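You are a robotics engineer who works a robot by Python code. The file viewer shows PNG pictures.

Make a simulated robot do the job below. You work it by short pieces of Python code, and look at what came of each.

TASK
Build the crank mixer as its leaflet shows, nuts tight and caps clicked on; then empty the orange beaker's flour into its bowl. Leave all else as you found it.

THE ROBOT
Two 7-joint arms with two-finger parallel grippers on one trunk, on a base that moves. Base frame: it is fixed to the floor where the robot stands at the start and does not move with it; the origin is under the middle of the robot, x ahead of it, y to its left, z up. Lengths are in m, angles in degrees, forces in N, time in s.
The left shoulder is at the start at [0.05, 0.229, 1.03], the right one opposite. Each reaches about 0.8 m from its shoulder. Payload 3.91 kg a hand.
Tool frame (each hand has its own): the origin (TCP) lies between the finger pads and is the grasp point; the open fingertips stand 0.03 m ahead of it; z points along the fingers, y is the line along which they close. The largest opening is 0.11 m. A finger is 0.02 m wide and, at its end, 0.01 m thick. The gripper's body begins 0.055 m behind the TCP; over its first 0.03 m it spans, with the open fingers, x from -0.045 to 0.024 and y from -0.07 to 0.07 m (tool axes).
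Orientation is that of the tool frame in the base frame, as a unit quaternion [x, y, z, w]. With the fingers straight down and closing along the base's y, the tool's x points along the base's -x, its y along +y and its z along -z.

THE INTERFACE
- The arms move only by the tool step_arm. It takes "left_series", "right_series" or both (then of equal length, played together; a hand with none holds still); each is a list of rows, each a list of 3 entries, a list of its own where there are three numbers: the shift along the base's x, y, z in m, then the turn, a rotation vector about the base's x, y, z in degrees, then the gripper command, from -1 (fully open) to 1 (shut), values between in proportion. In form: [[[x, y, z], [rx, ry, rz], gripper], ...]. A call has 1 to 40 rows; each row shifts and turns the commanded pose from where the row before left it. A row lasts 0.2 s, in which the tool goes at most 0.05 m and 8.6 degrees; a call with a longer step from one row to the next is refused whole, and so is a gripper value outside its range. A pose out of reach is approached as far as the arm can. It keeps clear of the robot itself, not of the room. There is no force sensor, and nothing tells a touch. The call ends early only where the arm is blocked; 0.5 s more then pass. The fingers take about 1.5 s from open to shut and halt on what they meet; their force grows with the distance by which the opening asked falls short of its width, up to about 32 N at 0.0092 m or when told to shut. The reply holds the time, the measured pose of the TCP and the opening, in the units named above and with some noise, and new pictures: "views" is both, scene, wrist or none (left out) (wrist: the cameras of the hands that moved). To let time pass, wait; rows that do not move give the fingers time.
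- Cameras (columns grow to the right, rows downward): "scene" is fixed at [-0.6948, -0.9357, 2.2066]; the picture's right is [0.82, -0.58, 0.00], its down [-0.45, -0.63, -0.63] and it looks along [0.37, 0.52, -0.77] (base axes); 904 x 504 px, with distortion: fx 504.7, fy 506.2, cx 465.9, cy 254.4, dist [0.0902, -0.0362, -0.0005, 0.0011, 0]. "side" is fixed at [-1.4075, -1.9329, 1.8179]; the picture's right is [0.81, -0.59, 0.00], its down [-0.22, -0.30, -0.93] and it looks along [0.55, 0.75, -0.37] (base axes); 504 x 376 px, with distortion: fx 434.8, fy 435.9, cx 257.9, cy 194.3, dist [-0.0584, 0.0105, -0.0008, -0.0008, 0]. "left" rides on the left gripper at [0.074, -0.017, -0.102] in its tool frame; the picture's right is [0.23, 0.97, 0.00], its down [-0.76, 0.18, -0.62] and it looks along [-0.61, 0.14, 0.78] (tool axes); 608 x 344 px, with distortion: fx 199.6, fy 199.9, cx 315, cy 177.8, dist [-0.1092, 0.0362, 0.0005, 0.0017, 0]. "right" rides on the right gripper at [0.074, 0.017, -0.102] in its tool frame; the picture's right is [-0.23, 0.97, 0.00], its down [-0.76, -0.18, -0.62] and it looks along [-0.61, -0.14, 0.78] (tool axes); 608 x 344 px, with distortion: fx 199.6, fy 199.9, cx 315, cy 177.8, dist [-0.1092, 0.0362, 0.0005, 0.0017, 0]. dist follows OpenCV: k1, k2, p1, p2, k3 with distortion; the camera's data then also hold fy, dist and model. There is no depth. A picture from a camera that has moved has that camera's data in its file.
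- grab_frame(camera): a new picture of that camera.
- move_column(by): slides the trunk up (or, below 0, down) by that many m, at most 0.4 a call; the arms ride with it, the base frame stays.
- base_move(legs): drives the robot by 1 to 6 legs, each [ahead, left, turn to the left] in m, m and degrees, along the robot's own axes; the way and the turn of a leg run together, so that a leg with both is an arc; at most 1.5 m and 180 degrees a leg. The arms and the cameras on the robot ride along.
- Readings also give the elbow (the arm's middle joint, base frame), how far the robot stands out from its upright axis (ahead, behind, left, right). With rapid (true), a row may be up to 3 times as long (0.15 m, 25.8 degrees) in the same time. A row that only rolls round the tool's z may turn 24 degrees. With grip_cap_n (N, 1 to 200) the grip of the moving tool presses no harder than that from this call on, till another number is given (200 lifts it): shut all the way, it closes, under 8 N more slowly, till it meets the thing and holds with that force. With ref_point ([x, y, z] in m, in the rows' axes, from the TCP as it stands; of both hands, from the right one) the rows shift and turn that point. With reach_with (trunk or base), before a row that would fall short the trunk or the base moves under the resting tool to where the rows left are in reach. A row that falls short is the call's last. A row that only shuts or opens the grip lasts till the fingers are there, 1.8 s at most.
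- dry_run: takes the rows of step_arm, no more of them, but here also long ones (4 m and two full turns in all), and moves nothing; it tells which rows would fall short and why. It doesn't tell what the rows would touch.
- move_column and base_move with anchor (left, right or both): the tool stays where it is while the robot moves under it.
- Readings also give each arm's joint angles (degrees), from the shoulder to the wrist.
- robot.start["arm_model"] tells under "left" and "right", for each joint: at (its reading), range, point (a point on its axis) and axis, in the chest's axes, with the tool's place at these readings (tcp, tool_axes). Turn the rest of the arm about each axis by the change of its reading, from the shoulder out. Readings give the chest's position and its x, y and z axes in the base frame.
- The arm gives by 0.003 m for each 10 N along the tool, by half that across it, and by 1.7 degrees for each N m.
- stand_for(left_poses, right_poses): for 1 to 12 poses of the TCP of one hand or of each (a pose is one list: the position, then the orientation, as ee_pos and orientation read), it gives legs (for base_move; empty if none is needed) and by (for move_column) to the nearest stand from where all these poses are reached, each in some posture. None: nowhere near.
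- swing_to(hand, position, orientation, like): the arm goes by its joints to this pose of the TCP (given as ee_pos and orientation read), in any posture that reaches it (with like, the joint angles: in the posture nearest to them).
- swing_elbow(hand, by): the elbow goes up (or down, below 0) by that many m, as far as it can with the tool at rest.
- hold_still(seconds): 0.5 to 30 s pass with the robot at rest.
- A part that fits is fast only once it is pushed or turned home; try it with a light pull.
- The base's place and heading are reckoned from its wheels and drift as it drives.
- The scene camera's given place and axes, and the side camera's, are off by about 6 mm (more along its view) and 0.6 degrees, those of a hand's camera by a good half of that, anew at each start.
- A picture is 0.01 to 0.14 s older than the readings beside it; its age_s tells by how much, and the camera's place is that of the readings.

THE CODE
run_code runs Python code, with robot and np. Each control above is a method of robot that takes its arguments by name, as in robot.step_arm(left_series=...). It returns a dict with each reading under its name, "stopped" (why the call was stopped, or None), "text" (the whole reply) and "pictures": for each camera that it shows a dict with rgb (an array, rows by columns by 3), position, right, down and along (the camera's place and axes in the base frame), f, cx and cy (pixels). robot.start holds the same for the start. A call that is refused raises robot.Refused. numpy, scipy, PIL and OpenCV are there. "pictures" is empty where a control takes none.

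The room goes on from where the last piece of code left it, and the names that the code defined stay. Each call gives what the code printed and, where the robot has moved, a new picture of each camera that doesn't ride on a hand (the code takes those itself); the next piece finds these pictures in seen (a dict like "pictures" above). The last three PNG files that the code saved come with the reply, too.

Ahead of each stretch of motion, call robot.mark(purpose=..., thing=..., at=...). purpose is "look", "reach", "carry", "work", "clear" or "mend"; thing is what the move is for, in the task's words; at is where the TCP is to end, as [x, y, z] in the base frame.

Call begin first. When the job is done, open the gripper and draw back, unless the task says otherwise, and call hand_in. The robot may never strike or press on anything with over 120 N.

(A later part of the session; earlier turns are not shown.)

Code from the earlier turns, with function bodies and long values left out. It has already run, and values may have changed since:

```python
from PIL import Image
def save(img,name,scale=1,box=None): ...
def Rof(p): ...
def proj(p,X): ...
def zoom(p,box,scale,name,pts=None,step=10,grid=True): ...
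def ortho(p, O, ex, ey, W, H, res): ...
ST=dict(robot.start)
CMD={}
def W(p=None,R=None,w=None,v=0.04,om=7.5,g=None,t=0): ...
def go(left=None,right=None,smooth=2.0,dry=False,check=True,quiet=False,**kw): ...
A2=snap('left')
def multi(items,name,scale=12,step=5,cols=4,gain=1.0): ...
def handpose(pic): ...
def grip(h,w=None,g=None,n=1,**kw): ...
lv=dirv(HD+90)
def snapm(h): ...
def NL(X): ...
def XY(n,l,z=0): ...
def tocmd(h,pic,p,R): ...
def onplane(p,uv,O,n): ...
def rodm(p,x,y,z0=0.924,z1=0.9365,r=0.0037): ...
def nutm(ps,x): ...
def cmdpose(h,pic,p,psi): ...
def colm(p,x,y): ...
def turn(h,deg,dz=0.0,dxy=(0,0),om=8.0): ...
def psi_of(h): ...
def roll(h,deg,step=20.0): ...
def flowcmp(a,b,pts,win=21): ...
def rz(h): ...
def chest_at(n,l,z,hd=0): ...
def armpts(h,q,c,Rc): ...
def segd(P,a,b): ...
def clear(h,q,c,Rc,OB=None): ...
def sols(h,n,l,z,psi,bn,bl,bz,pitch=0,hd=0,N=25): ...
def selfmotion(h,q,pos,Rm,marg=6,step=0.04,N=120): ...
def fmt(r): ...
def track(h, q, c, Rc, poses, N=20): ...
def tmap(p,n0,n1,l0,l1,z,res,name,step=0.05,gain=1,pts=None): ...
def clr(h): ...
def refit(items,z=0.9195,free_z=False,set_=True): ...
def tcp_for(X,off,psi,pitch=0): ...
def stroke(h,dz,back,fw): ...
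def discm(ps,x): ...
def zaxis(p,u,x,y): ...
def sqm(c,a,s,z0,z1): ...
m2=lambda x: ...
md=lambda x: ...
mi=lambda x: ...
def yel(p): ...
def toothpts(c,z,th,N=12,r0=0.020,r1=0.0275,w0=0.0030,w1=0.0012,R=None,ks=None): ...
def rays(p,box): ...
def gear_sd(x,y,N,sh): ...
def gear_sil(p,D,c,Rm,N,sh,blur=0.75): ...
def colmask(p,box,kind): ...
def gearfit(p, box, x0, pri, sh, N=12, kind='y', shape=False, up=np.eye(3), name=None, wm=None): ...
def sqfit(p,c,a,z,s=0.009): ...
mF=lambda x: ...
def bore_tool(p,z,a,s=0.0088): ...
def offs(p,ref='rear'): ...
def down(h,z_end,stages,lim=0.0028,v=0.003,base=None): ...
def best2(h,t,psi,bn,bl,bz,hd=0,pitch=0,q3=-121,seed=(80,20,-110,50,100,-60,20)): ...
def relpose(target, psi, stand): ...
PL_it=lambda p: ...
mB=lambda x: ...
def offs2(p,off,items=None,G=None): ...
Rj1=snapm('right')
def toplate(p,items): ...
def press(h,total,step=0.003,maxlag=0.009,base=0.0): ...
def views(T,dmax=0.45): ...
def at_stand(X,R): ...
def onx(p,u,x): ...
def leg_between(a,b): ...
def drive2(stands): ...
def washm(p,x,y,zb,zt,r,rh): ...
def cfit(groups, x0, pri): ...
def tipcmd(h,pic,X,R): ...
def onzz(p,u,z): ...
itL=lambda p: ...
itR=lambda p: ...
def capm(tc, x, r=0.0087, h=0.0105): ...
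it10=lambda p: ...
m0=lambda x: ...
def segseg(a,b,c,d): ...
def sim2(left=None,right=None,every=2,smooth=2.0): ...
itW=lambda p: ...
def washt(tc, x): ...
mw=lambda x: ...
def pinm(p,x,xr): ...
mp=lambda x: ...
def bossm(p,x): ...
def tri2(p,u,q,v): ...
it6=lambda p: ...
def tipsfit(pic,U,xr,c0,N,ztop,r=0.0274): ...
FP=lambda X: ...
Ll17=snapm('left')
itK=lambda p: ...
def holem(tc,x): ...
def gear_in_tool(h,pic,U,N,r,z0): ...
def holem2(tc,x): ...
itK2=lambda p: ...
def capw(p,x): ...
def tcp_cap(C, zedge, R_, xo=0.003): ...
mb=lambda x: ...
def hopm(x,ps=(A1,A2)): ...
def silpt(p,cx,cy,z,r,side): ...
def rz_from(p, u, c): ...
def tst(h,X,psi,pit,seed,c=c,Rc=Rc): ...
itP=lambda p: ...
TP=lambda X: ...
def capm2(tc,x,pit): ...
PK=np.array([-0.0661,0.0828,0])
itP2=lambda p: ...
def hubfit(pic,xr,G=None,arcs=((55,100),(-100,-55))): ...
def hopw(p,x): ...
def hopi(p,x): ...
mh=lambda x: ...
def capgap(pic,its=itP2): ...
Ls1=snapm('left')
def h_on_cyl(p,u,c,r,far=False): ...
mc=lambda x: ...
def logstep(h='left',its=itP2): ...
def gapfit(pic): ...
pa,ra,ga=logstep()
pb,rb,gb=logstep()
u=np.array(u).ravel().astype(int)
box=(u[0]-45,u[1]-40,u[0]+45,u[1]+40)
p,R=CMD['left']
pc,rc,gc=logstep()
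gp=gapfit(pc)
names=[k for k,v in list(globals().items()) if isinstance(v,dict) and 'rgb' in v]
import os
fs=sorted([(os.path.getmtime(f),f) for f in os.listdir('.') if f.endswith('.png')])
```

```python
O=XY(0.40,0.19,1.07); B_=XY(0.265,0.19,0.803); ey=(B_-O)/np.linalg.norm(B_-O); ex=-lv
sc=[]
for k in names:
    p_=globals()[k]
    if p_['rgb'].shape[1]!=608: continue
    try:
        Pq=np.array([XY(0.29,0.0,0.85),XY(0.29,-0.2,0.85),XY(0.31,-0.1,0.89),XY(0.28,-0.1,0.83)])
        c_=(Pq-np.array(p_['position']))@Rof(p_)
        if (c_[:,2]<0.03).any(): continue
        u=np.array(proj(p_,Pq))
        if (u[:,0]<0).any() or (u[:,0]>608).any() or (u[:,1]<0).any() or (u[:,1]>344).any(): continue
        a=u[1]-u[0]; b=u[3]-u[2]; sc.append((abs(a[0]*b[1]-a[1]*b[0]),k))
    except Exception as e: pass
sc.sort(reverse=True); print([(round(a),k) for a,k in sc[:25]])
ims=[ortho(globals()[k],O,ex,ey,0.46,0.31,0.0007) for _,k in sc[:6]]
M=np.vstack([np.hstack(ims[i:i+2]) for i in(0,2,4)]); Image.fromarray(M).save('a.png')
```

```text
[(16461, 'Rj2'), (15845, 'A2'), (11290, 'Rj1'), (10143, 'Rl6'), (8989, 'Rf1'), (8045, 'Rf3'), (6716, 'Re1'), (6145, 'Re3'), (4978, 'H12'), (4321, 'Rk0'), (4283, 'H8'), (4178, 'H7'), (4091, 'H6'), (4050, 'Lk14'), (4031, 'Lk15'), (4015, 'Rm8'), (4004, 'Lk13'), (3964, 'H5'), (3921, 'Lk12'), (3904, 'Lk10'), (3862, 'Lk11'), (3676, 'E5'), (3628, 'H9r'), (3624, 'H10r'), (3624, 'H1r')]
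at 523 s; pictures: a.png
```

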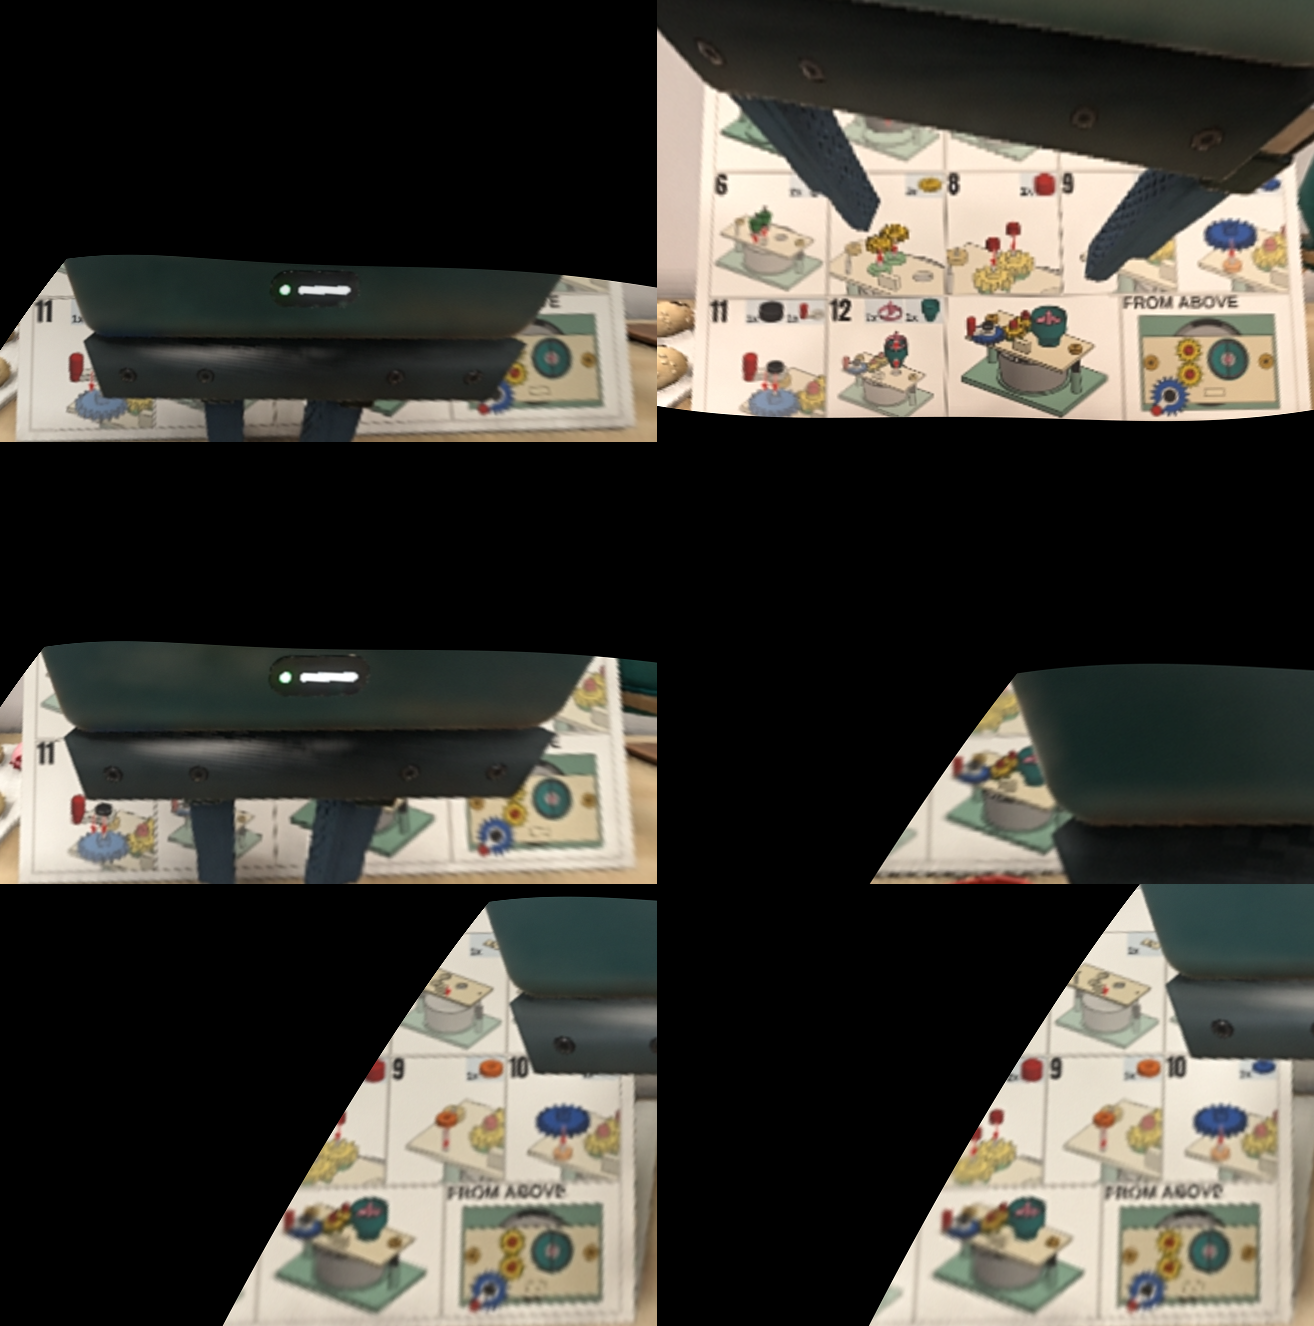

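```python
im=ortho(A2,O+ex*0.02+ey*0.195,ex,ey,0.44,0.10,0.00028)
im2=ortho(Rj1,O+ex*0.0+ey*0.205,ex,ey,0.44,0.10,0.00028)
Image.fromarray(np.vstack([im,im2])).save('a.png')
multi([(pa,box),(pb,box),(pc,box)],'b.png',scale=6,step=10,cols=3,gain=2.0)
u=np.array(proj(Ls1,XY(PK[0],PK[1],0.945))).ravel().astype(int)
zoom(Ls1,(max(u[0]-90,0),max(u[1]-60,0),min(u[0]+90,608),min(u[1]+60,344)),8,'c.png')
```

```text
at 523 s; pictures: a.png, b.png, c.png
```

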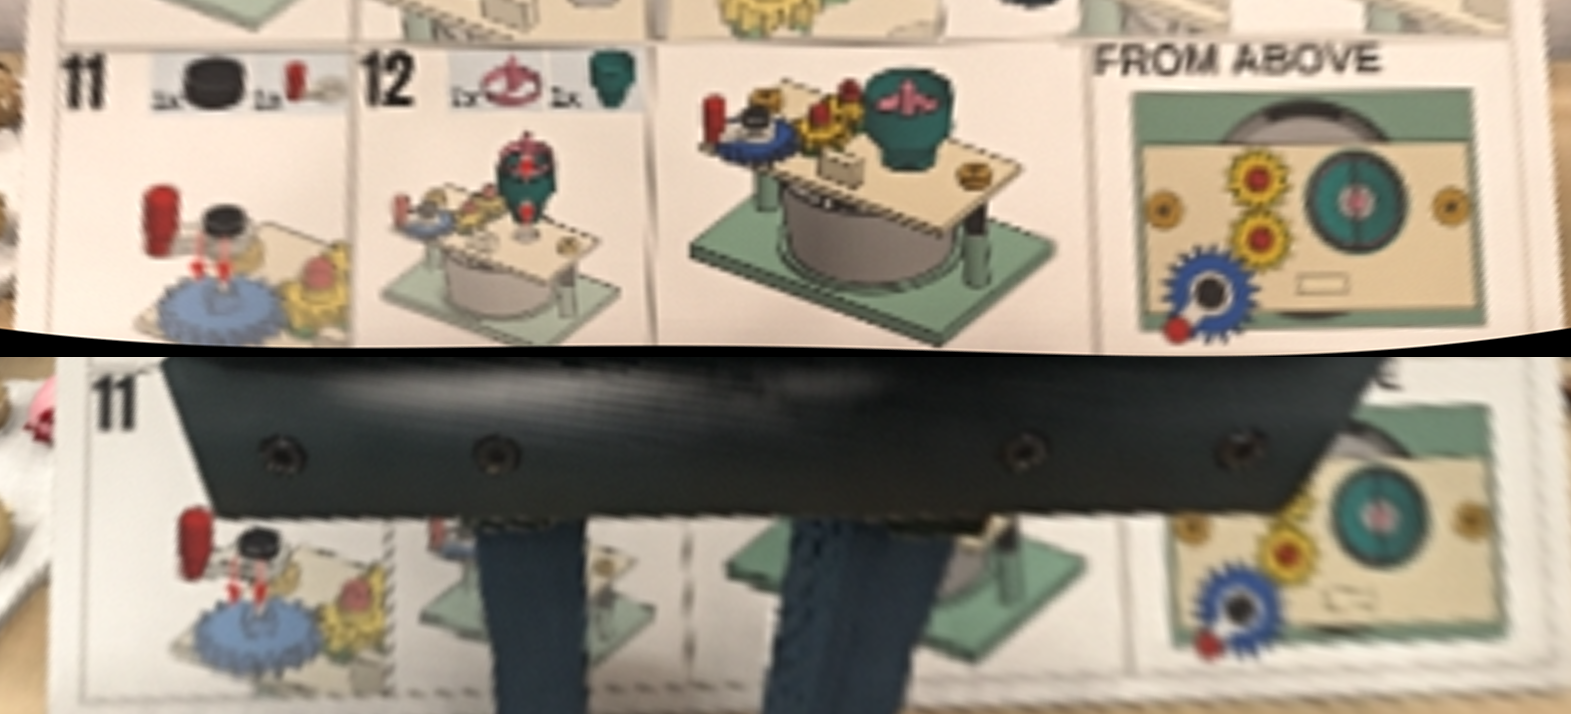

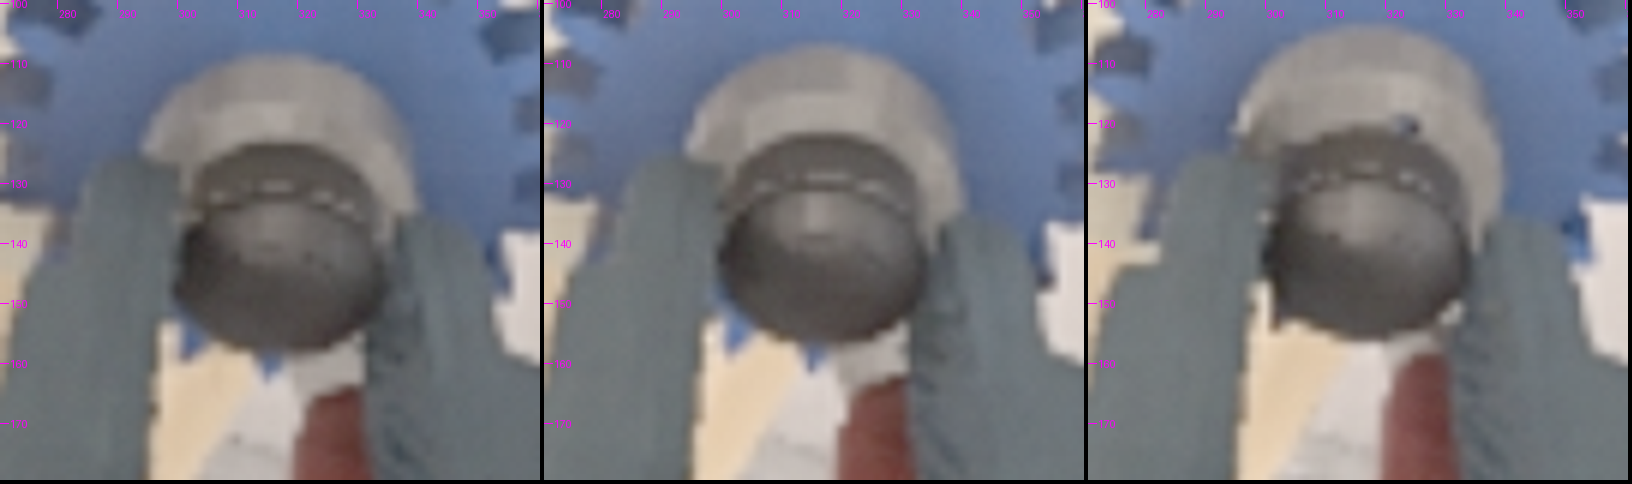

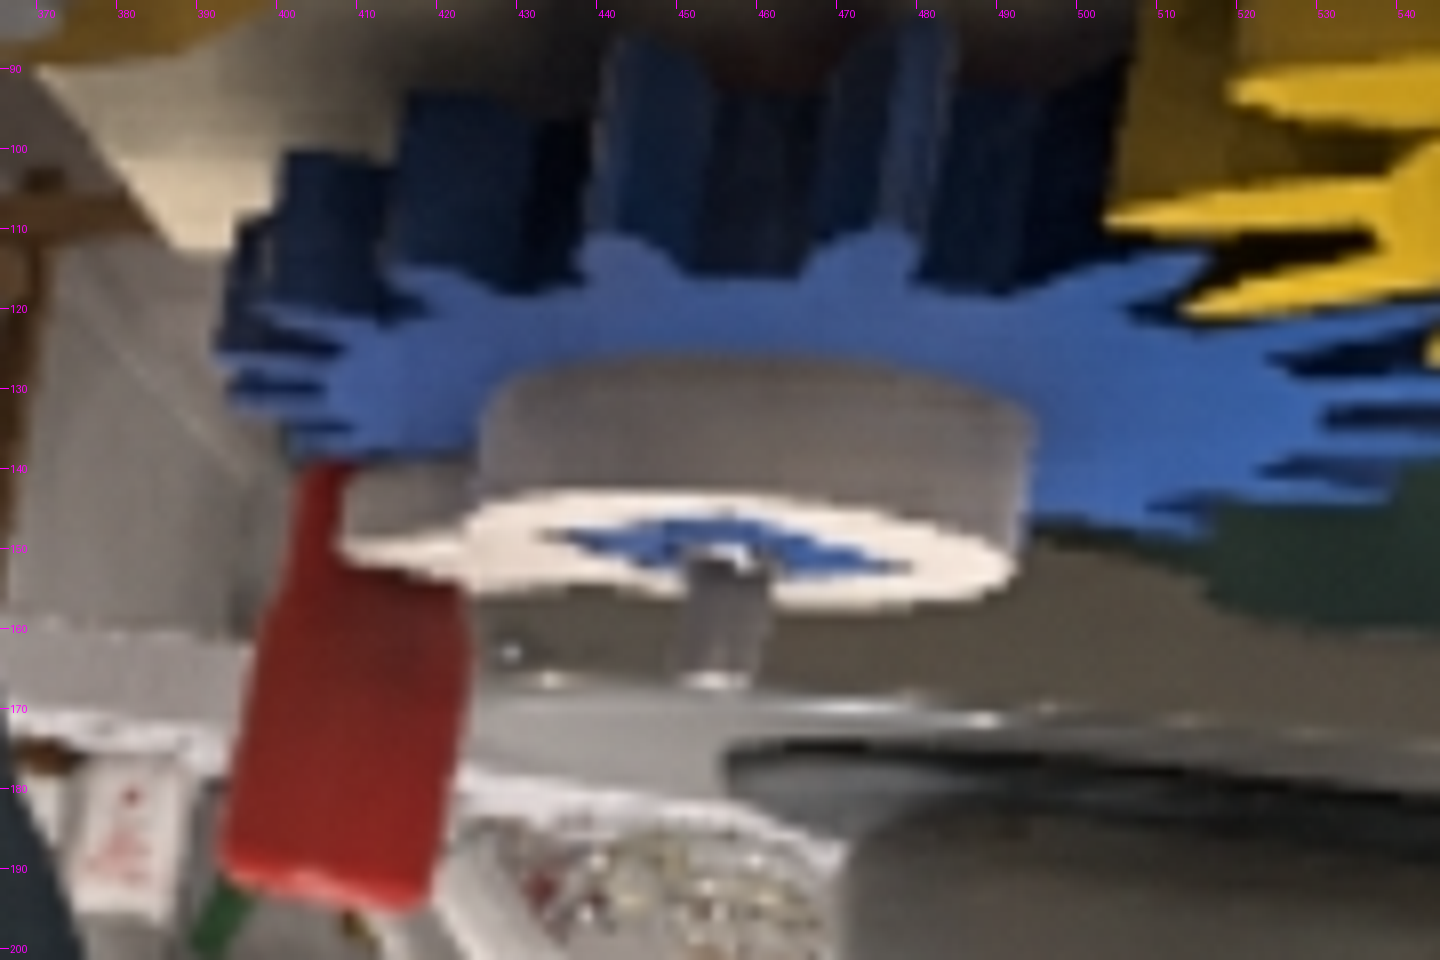

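```python
its=[]
for k in ['Lm%d'%i for i in range(7,23)]+['Ln1','pa','pb','pc']:
    p_=globals()[k]
    try:
        hp,hR=handpose(p_); g_=gapfit(p_)[0]
        print(k,'hand',NL(hp).round(4),'gap %.2f'%g_,'cap-in-hand %.1f'%((hp[2]-0.95)*1000-g_), {kk:p_[kk] for kk in p_ if kk in('t','w')})
    except Exception as e: print(k,e)
    its.append((p_,box))
print([k for k in pa.keys()])
multi(its,'a.png',scale=3.4,step=100,cols=5,gain=1.6)
```

```text
Lm7 hand [-0.0664  0.0791  0.994 ] gap 4.11 cap-in-hand 39.9 {'w': 0.0251}
Lm8 hand [-0.0672  0.0773  0.9922] gap 4.80 cap-in-hand 37.4 {'w': 0.0251}
Lm9 hand [-0.0653  0.078   0.9878] gap 2.03 cap-in-hand 35.8 {'w': 0.0251}
Lm10 hand [-0.0657  0.0781  0.9819] gap -0.07 cap-in-hand 31.9 {'w': 0.0246}
Lm11 hand [-0.0663  0.0784  0.9843] gap 3.64 cap-in-hand 30.7 {'w': 0.0249}
Lm12 hand [-0.0666  0.0812  0.9909] gap 3.55 cap-in-hand 37.4 {'w': 0.0249}
Lm13 hand [-0.0656  0.0792  0.9896] gap 4.03 cap-in-hand 35.6 {'w': 0.0249}
Lm14 hand [-0.0654  0.0786  0.9811] gap -0.29 cap-in-hand 31.4 {'w': 0.0249}
Lm15 hand [-0.0657  0.0789  0.9853] gap 4.39 cap-in-hand 30.9 {'w': 0.0255}
Lm16 hand [-0.0652  0.0795  0.9917] gap 3.76 cap-in-hand 37.9 {'w': 0.0249}
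Lm17 hand [-0.0655  0.0771  0.9821] gap 0.21 cap-in-hand 31.9 {'w': 0.0249}
Lm18 hand [-0.0673  0.0827  1.0036] gap 0.10 cap-in-hand 53.5 {'w': 0.0339}
Lm19 hand [-0.065   0.0857  0.9993] gap 0.12 cap-in-hand 49.2 {'w': 0.0004}
Lm20 hand [-0.0641  0.0786  0.9831] gap -0.34 cap-in-hand 33.4 {'w': 0.0339}
Lm21 hand [-0.0645  0.0785  0.9833] gap -0.15 cap-in-hand 33.4 {'w': 0.0256}
Lm22 hand [-0.0664  0.0779  0.9875] gap 3.64 cap-in-hand 33.9 {'w': 0.0256}
Ln1 hand [-0.0646  0.0789  0.9966] gap 4.09 cap-in-hand 42.5 {'w': 0.0248}
pa hand [-0.0663  0.0784  0.9837] gap -0.19 cap-in-hand 33.8 {'w': 0.0253}
pb hand [-0.0656  0.0784  0.9849] gap -0.39 cap-in-hand 35.2 {'w': 0.026}
pc hand [-0.0648  0.0781  0.9911] gap 3.71 cap-in-hand 37.4 {'w': 0.0257}
['position', 'right', 'down', 'along', 'f', 'cx', 'cy', 'fy', 'dist', 'model', 'age_s', 'rgb', 'tcp', 'cmd', 'hand', 'base', 'w', 'id', 'raw', 'mask', 'sm']
at 523 s; pictures: a.png
```

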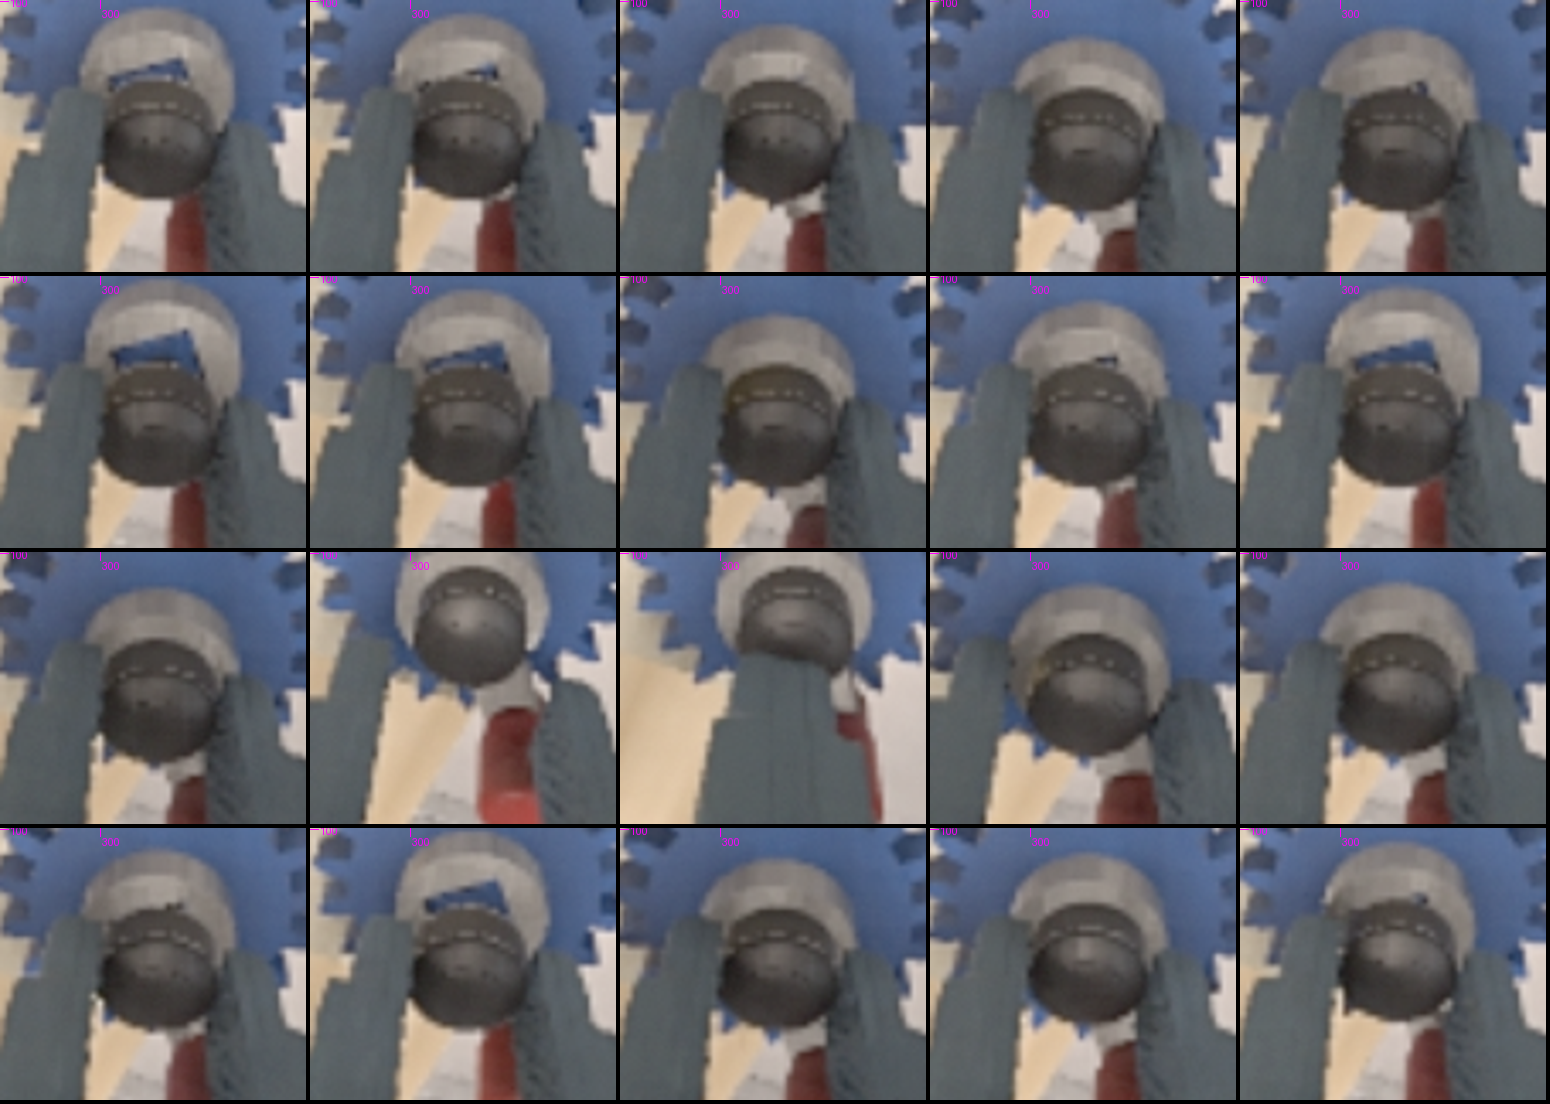

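```python
p,R=CMD['left']
robot.mark(purpose='mend',thing='black cap',at=[float(p[0]),float(p[1]),0.9835])
go(left=[W(p=np.r_[p[:2],0.9828],R=R,v=0.0018)],smooth=0,check=False)
pd_,rd,gd=logstep()
gp=gapfit(pd_); print('gap',gp[0])
multi([(pa,box),(pd_,box)],'a.png',scale=8,step=10,cols=2,gain=1.4)
```

```text
left at [ 0.5723 -0.3451  0.9837] meas-cmd mm [1.1 0.8 0.9] rot [-0.  -0.3  0.4] w 0.0257 q [  96.   15. -110.  135.  -91.   82.   38.] t 524.2
>>> z 0.9835 res mm [1.8 0.2 0.7] cap [-0.1 -0.2 32.1] w 0.0257
gap 0.5925997401674256
at 524 s; pictures: scene, side, a.png
```

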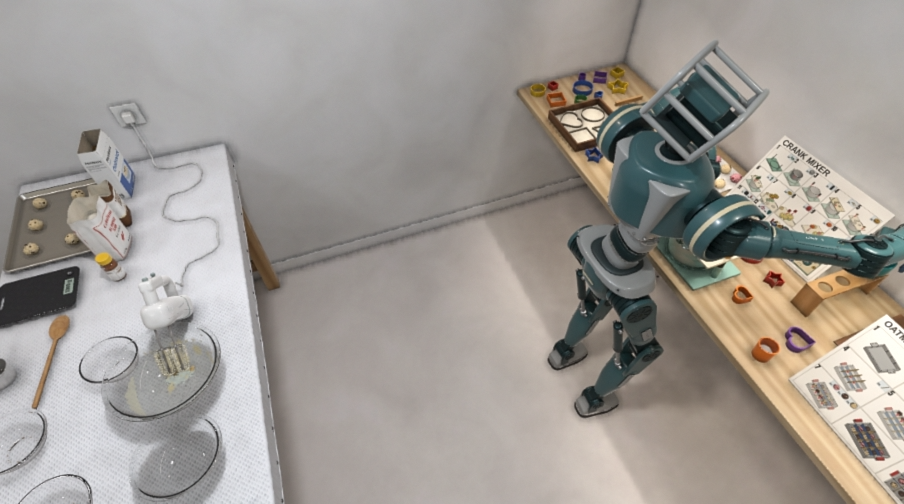

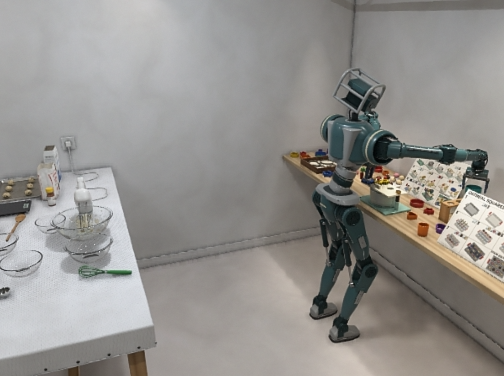

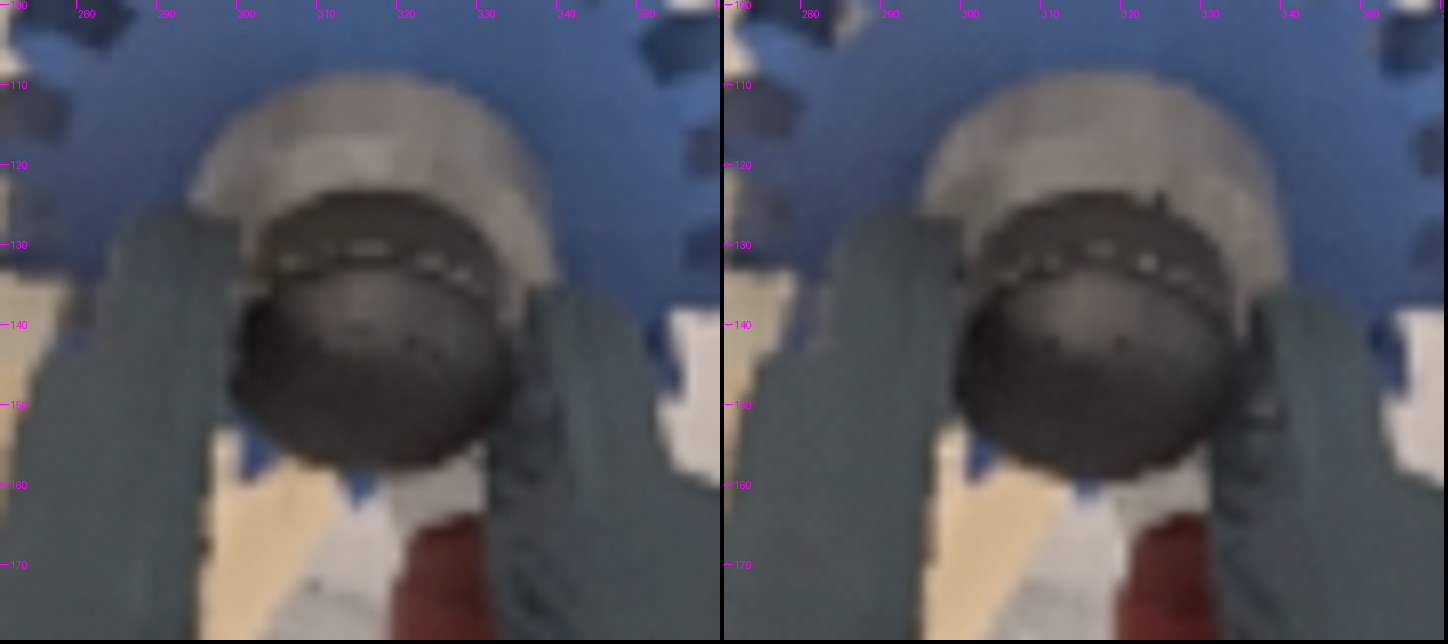

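```python
p,R=CMD['left']
robot.mark(purpose='work',thing='black cap',at=[float(p[0]),float(p[1]),0.9825])
grip('left',g=1.0,n=2,grip_cap_n=200)
pe=[]
pic,r_,g_=logstep(); print('gap %.2f'%gapfit(pic)[0]); pe.append(pic)
for k in range(5):
    p,R=CMD['left']
    go(left=[W(p=p+[0,0,-0.0014],R=R,t=1)],smooth=0,check=False,quiet=True)
    pic,r_,g_=logstep(); gg=gapfit(pic)[0]; print('gap %.2f'%gg); pe.append(pic)
    if r_>0.0058: break
multi([(q_,(290,105,345,170)) for q_ in [pa,pd_]+pe],'a.png',scale=7,step=10,cols=4,gain=1.5)
```

```text
left at [ 0.5723 -0.3451  0.9832] meas-cmd mm [1.1 0.8 0.4] rot [ 0.1 -0.4  0.4] w 0.025 q [  96.   15. -110.  135.  -91.   82.   38.] t 524.6
>>> z 0.9829 res mm [1.3 0.4 0.1] cap [-0.1 -0.4 31.4] w 0.025
gap 0.43
>>> z 0.9834 res mm [0.3 0.4 2. ] cap [-0.1 -0.  31.1] w 0.0246
gap 0.47
>>> z 0.9833 res mm [0.3 0.3 3.3] cap [-0.1 -0.3 31.2] w 0.0246
gap 0.42
>>> z 0.9824 res mm [ 1.3 -0.6  3.8] cap [-0.4 -0.4 30.5] w 0.0246
gap -0.49
>>> z 0.9824 res mm [ 1.3 -0.6  5.2] cap [-0.4 -0.2 30.4] w 0.0246
gap -0.37
>>> z 0.9824 res mm [ 1.2 -0.6  6.6] cap [-0.5 -0.6 30.5] w 0.0246
gap -0.49
at 527 s; pictures: scene, side, a.png
```

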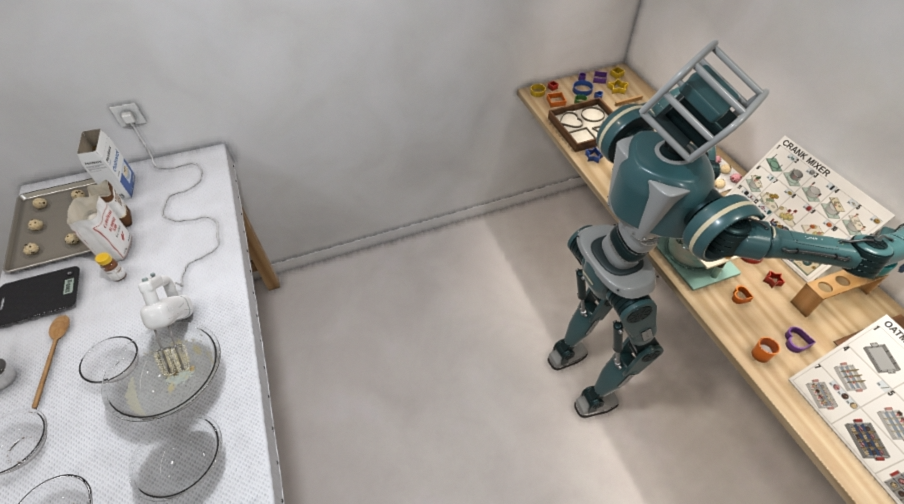

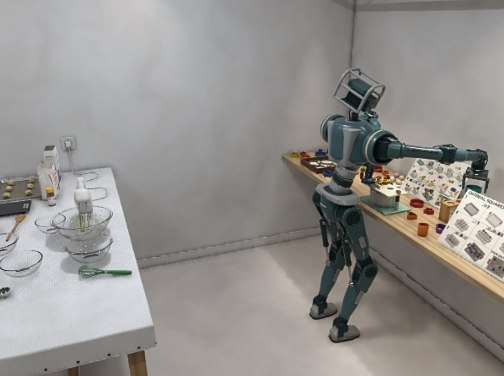

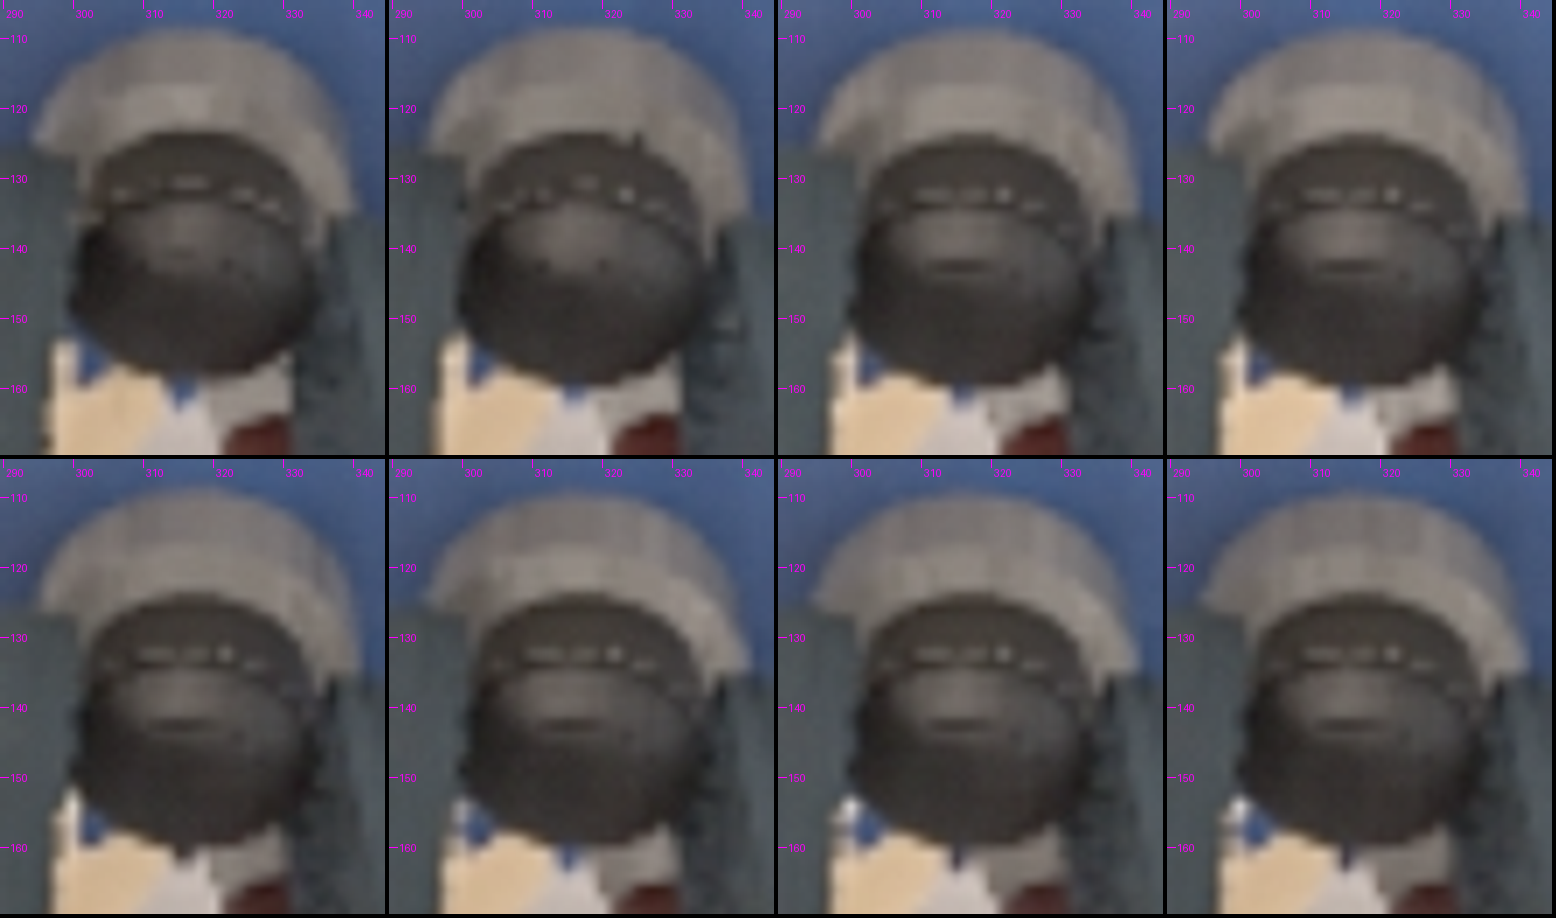

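```python
p,R=CMD['left']
go(left=[W(p=np.r_[p[:2],0.9815],R=R,v=0.003)],smooth=0,check=False)
grip('left',g=1.0,n=9,grip_cap_n=1)
pf,rf,gf=logstep(); print('gap %.2f'%gapfit(pf)[0])
go(left=[W(p=np.r_[p[:2],0.9862],R=R,v=0.0012)],smooth=0,check=False)
pg,rg,gg=logstep(); print('gap %.2f'%gapfit(pg)[0])
multi([(q_,(285,100,350,175)) for q_ in [pe[-1],pf,pg]],'a.png',scale=8,step=10,cols=3,gain=1.5)
```

```text
left at [ 0.5718 -0.3457  0.9824] meas-cmd mm [0.6 0.2 0.9] rot [-0.  -0.5  0.4] w 0.0246 q [  96.   15. -110.  135.  -91.   82.   38.] t 527.2
left at [ 0.5719 -0.3455  0.9824] meas-cmd mm [0.7 0.4 0.9] rot [-0.4 -0.2  0.2] w 0.0256 q [  96.   15. -110.  136.  -92.   82.   38.] t 529.1
>>> z 0.9832 res mm [ 1.4 -0.4  1.7] cap [-0.4 -0.3 30.4] w 0.0256
gap -0.39
left at [ 0.5722 -0.3448  0.9852] meas-cmd mm [ 1.   1.1 -1. ] rot [-0.3 -0.1  0.3] w 0.0257 q [  96.   15. -109.  136.  -91.   82.   38.] t 530.2
>>> z 0.9851 res mm [ 0.8  0.9 -1.1] cap [-0.6 -0.3 34.3] w 0.0257
gap -0.49
at 530 s; pictures: scene, side, a.png
```

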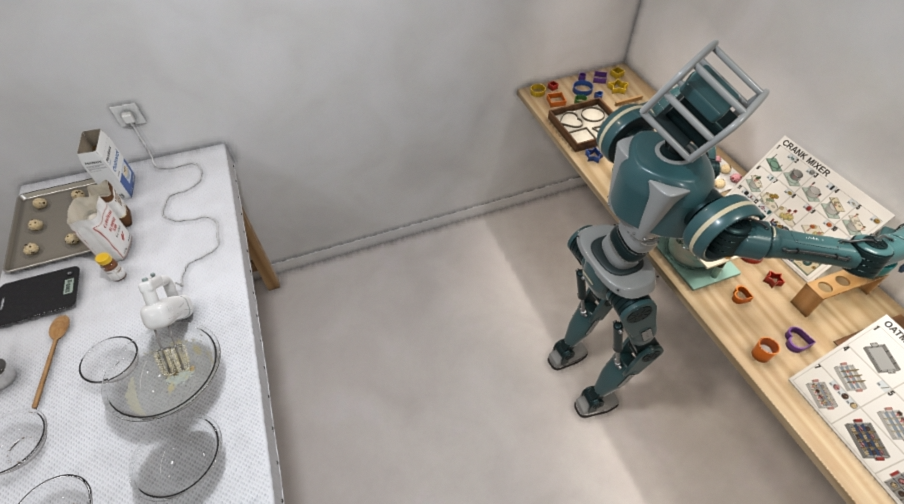

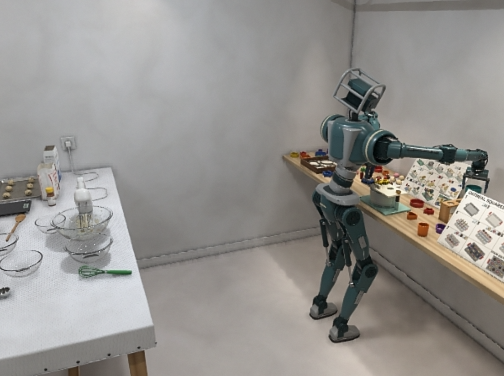

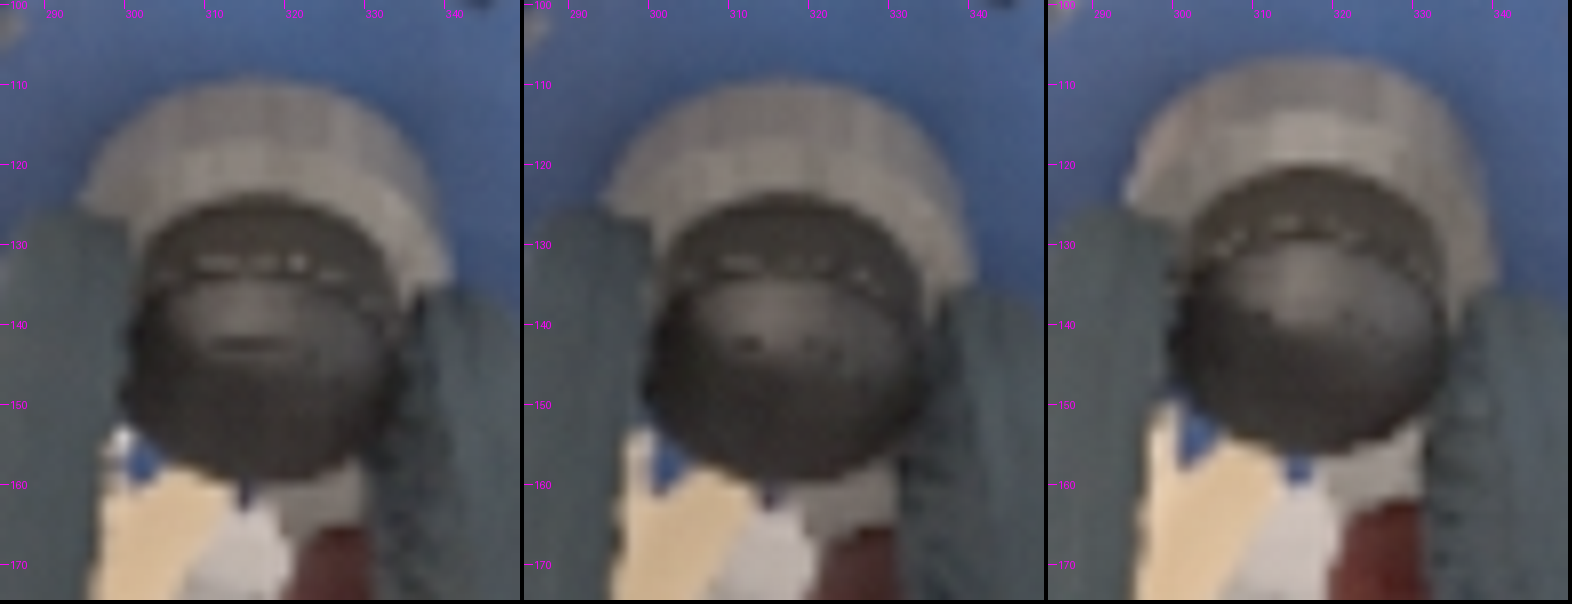

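```python
Rn0=snapm('right')
save(Rn0['rgb'],'r.png',2.2)
save(Ll17['rgb'],'l.png',2.2)
AG=XY(0.158,0.566,0.81)
sc=[]
for k in names:
    p_=globals()[k]
    if p_['rgb'].shape[1]!=608: continue
    c_=(AG-np.array(p_['position']))@Rof(p_)
    if c_[2]<0.03: continue
    u=np.array(proj(p_,AG)).ravel()
    if 20<u[0]<590 and 20<u[1]<325 and abs(c_[0]/c_[2])<1.7: sc.append((round(float(np.linalg.norm(c_)),3),k,u.round().astype(int)))
sc.sort(key=lambda s:s[0]); print(sc[:12])
multi([(globals()[k],(u[0]-30,u[1]-25,u[0]+30,u[1]+25)) for _,k,u in sc[:8]],'a.png',scale=6,step=10,cols=4,gain=1.1)
```

```text
snap 288 right pose-cmd mm [ 1.1 -0.4 -5.6] [-0.86 -0.17 -0.19]
[(0.369, 'C2', array([307, 285])), (0.369, 'C3', array([307, 284])), (0.378, 'F5', array([238, 123])), (0.396, 'Rk5', array([224, 141])), (0.396, 'Rk6', array([225, 141])), (0.404, 'C1', array([309, 248])), (0.414, 'F1', array([405, 160])), (0.441, 'Lm4', array([192, 114])), (0.45, 'Ll17', array([393, 179])), (0.495, 'Li1', array([475,  80])), (0.495, 'Lj3', array([474,  79])), (0.496, 'Li4', array([474,  79]))]
at 530 s; pictures: r.png, l.png, a.png
```

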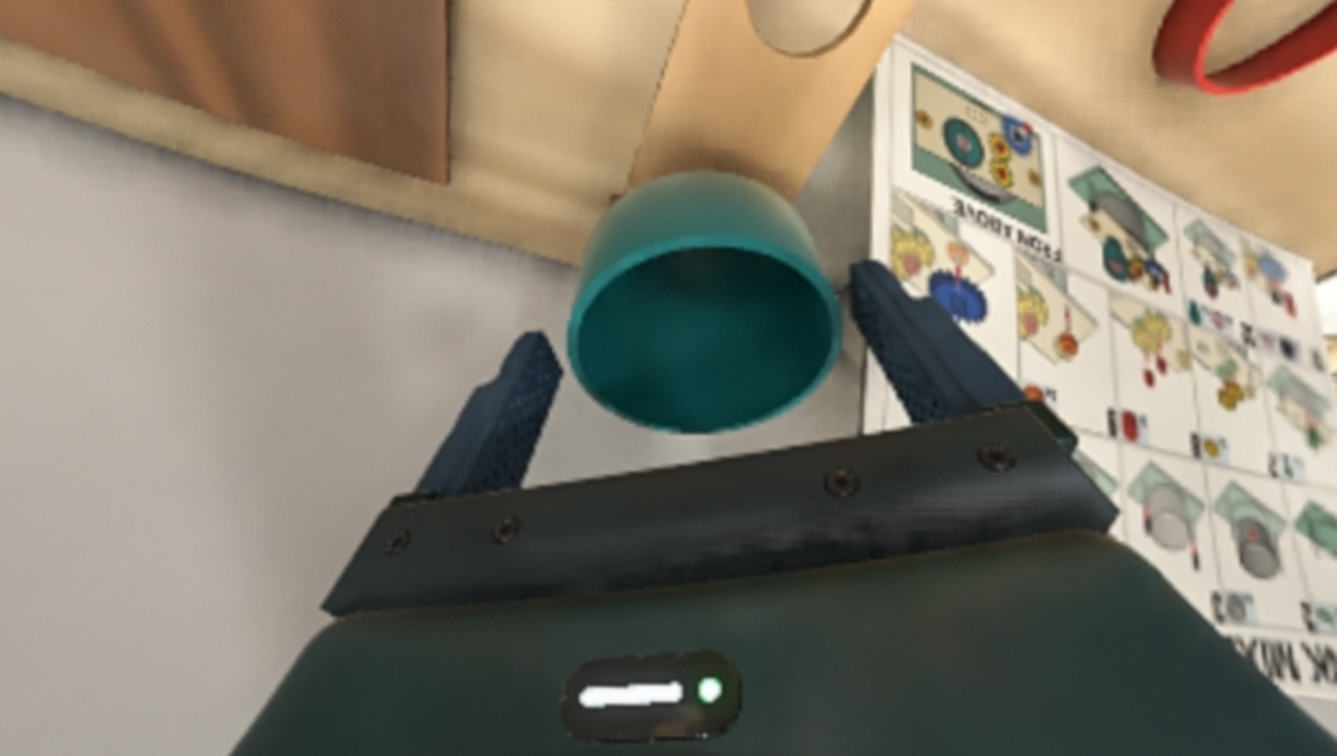

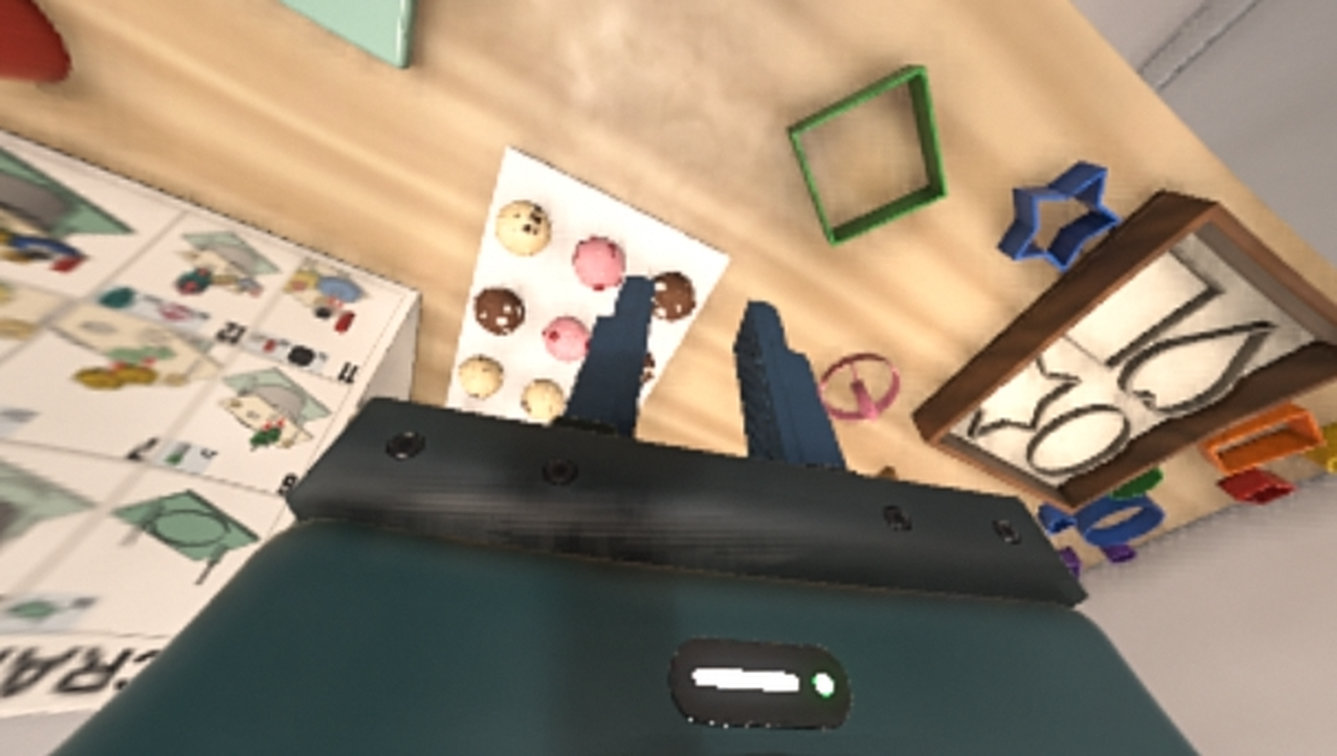

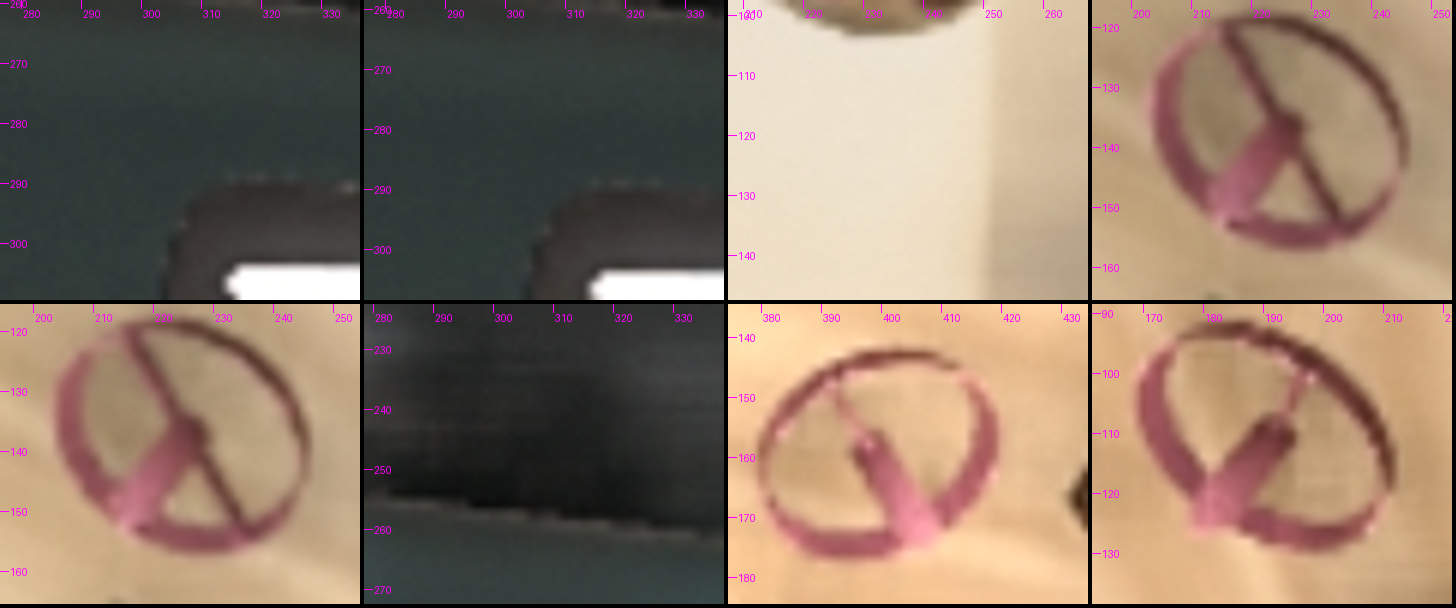

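```python
for k in ['Lm4','Ll17','Rk5','F1']: print(k,globals()[k]['base'],NL(np.array(globals()[k]['position'])).round(3))
print(ST['robot x, y, heading'])
```

```text
Lm4 [0.4251, 0.0728, -32.9] [-0.075  0.356  1.12 ]
Ll17 [0.3144, -0.3503, -13.6] [0.005 0.292 1.133]
Rk5 [0.3902, 0.178, 34.2] [-0.075  0.607  1.127]
F1 [0.4262, 0.1369, -14.2] [-0.008  0.353  1.124]
[0.3436, -0.3685, -12.4]
at 530 s; pictures: none, as the robot has not moved
```

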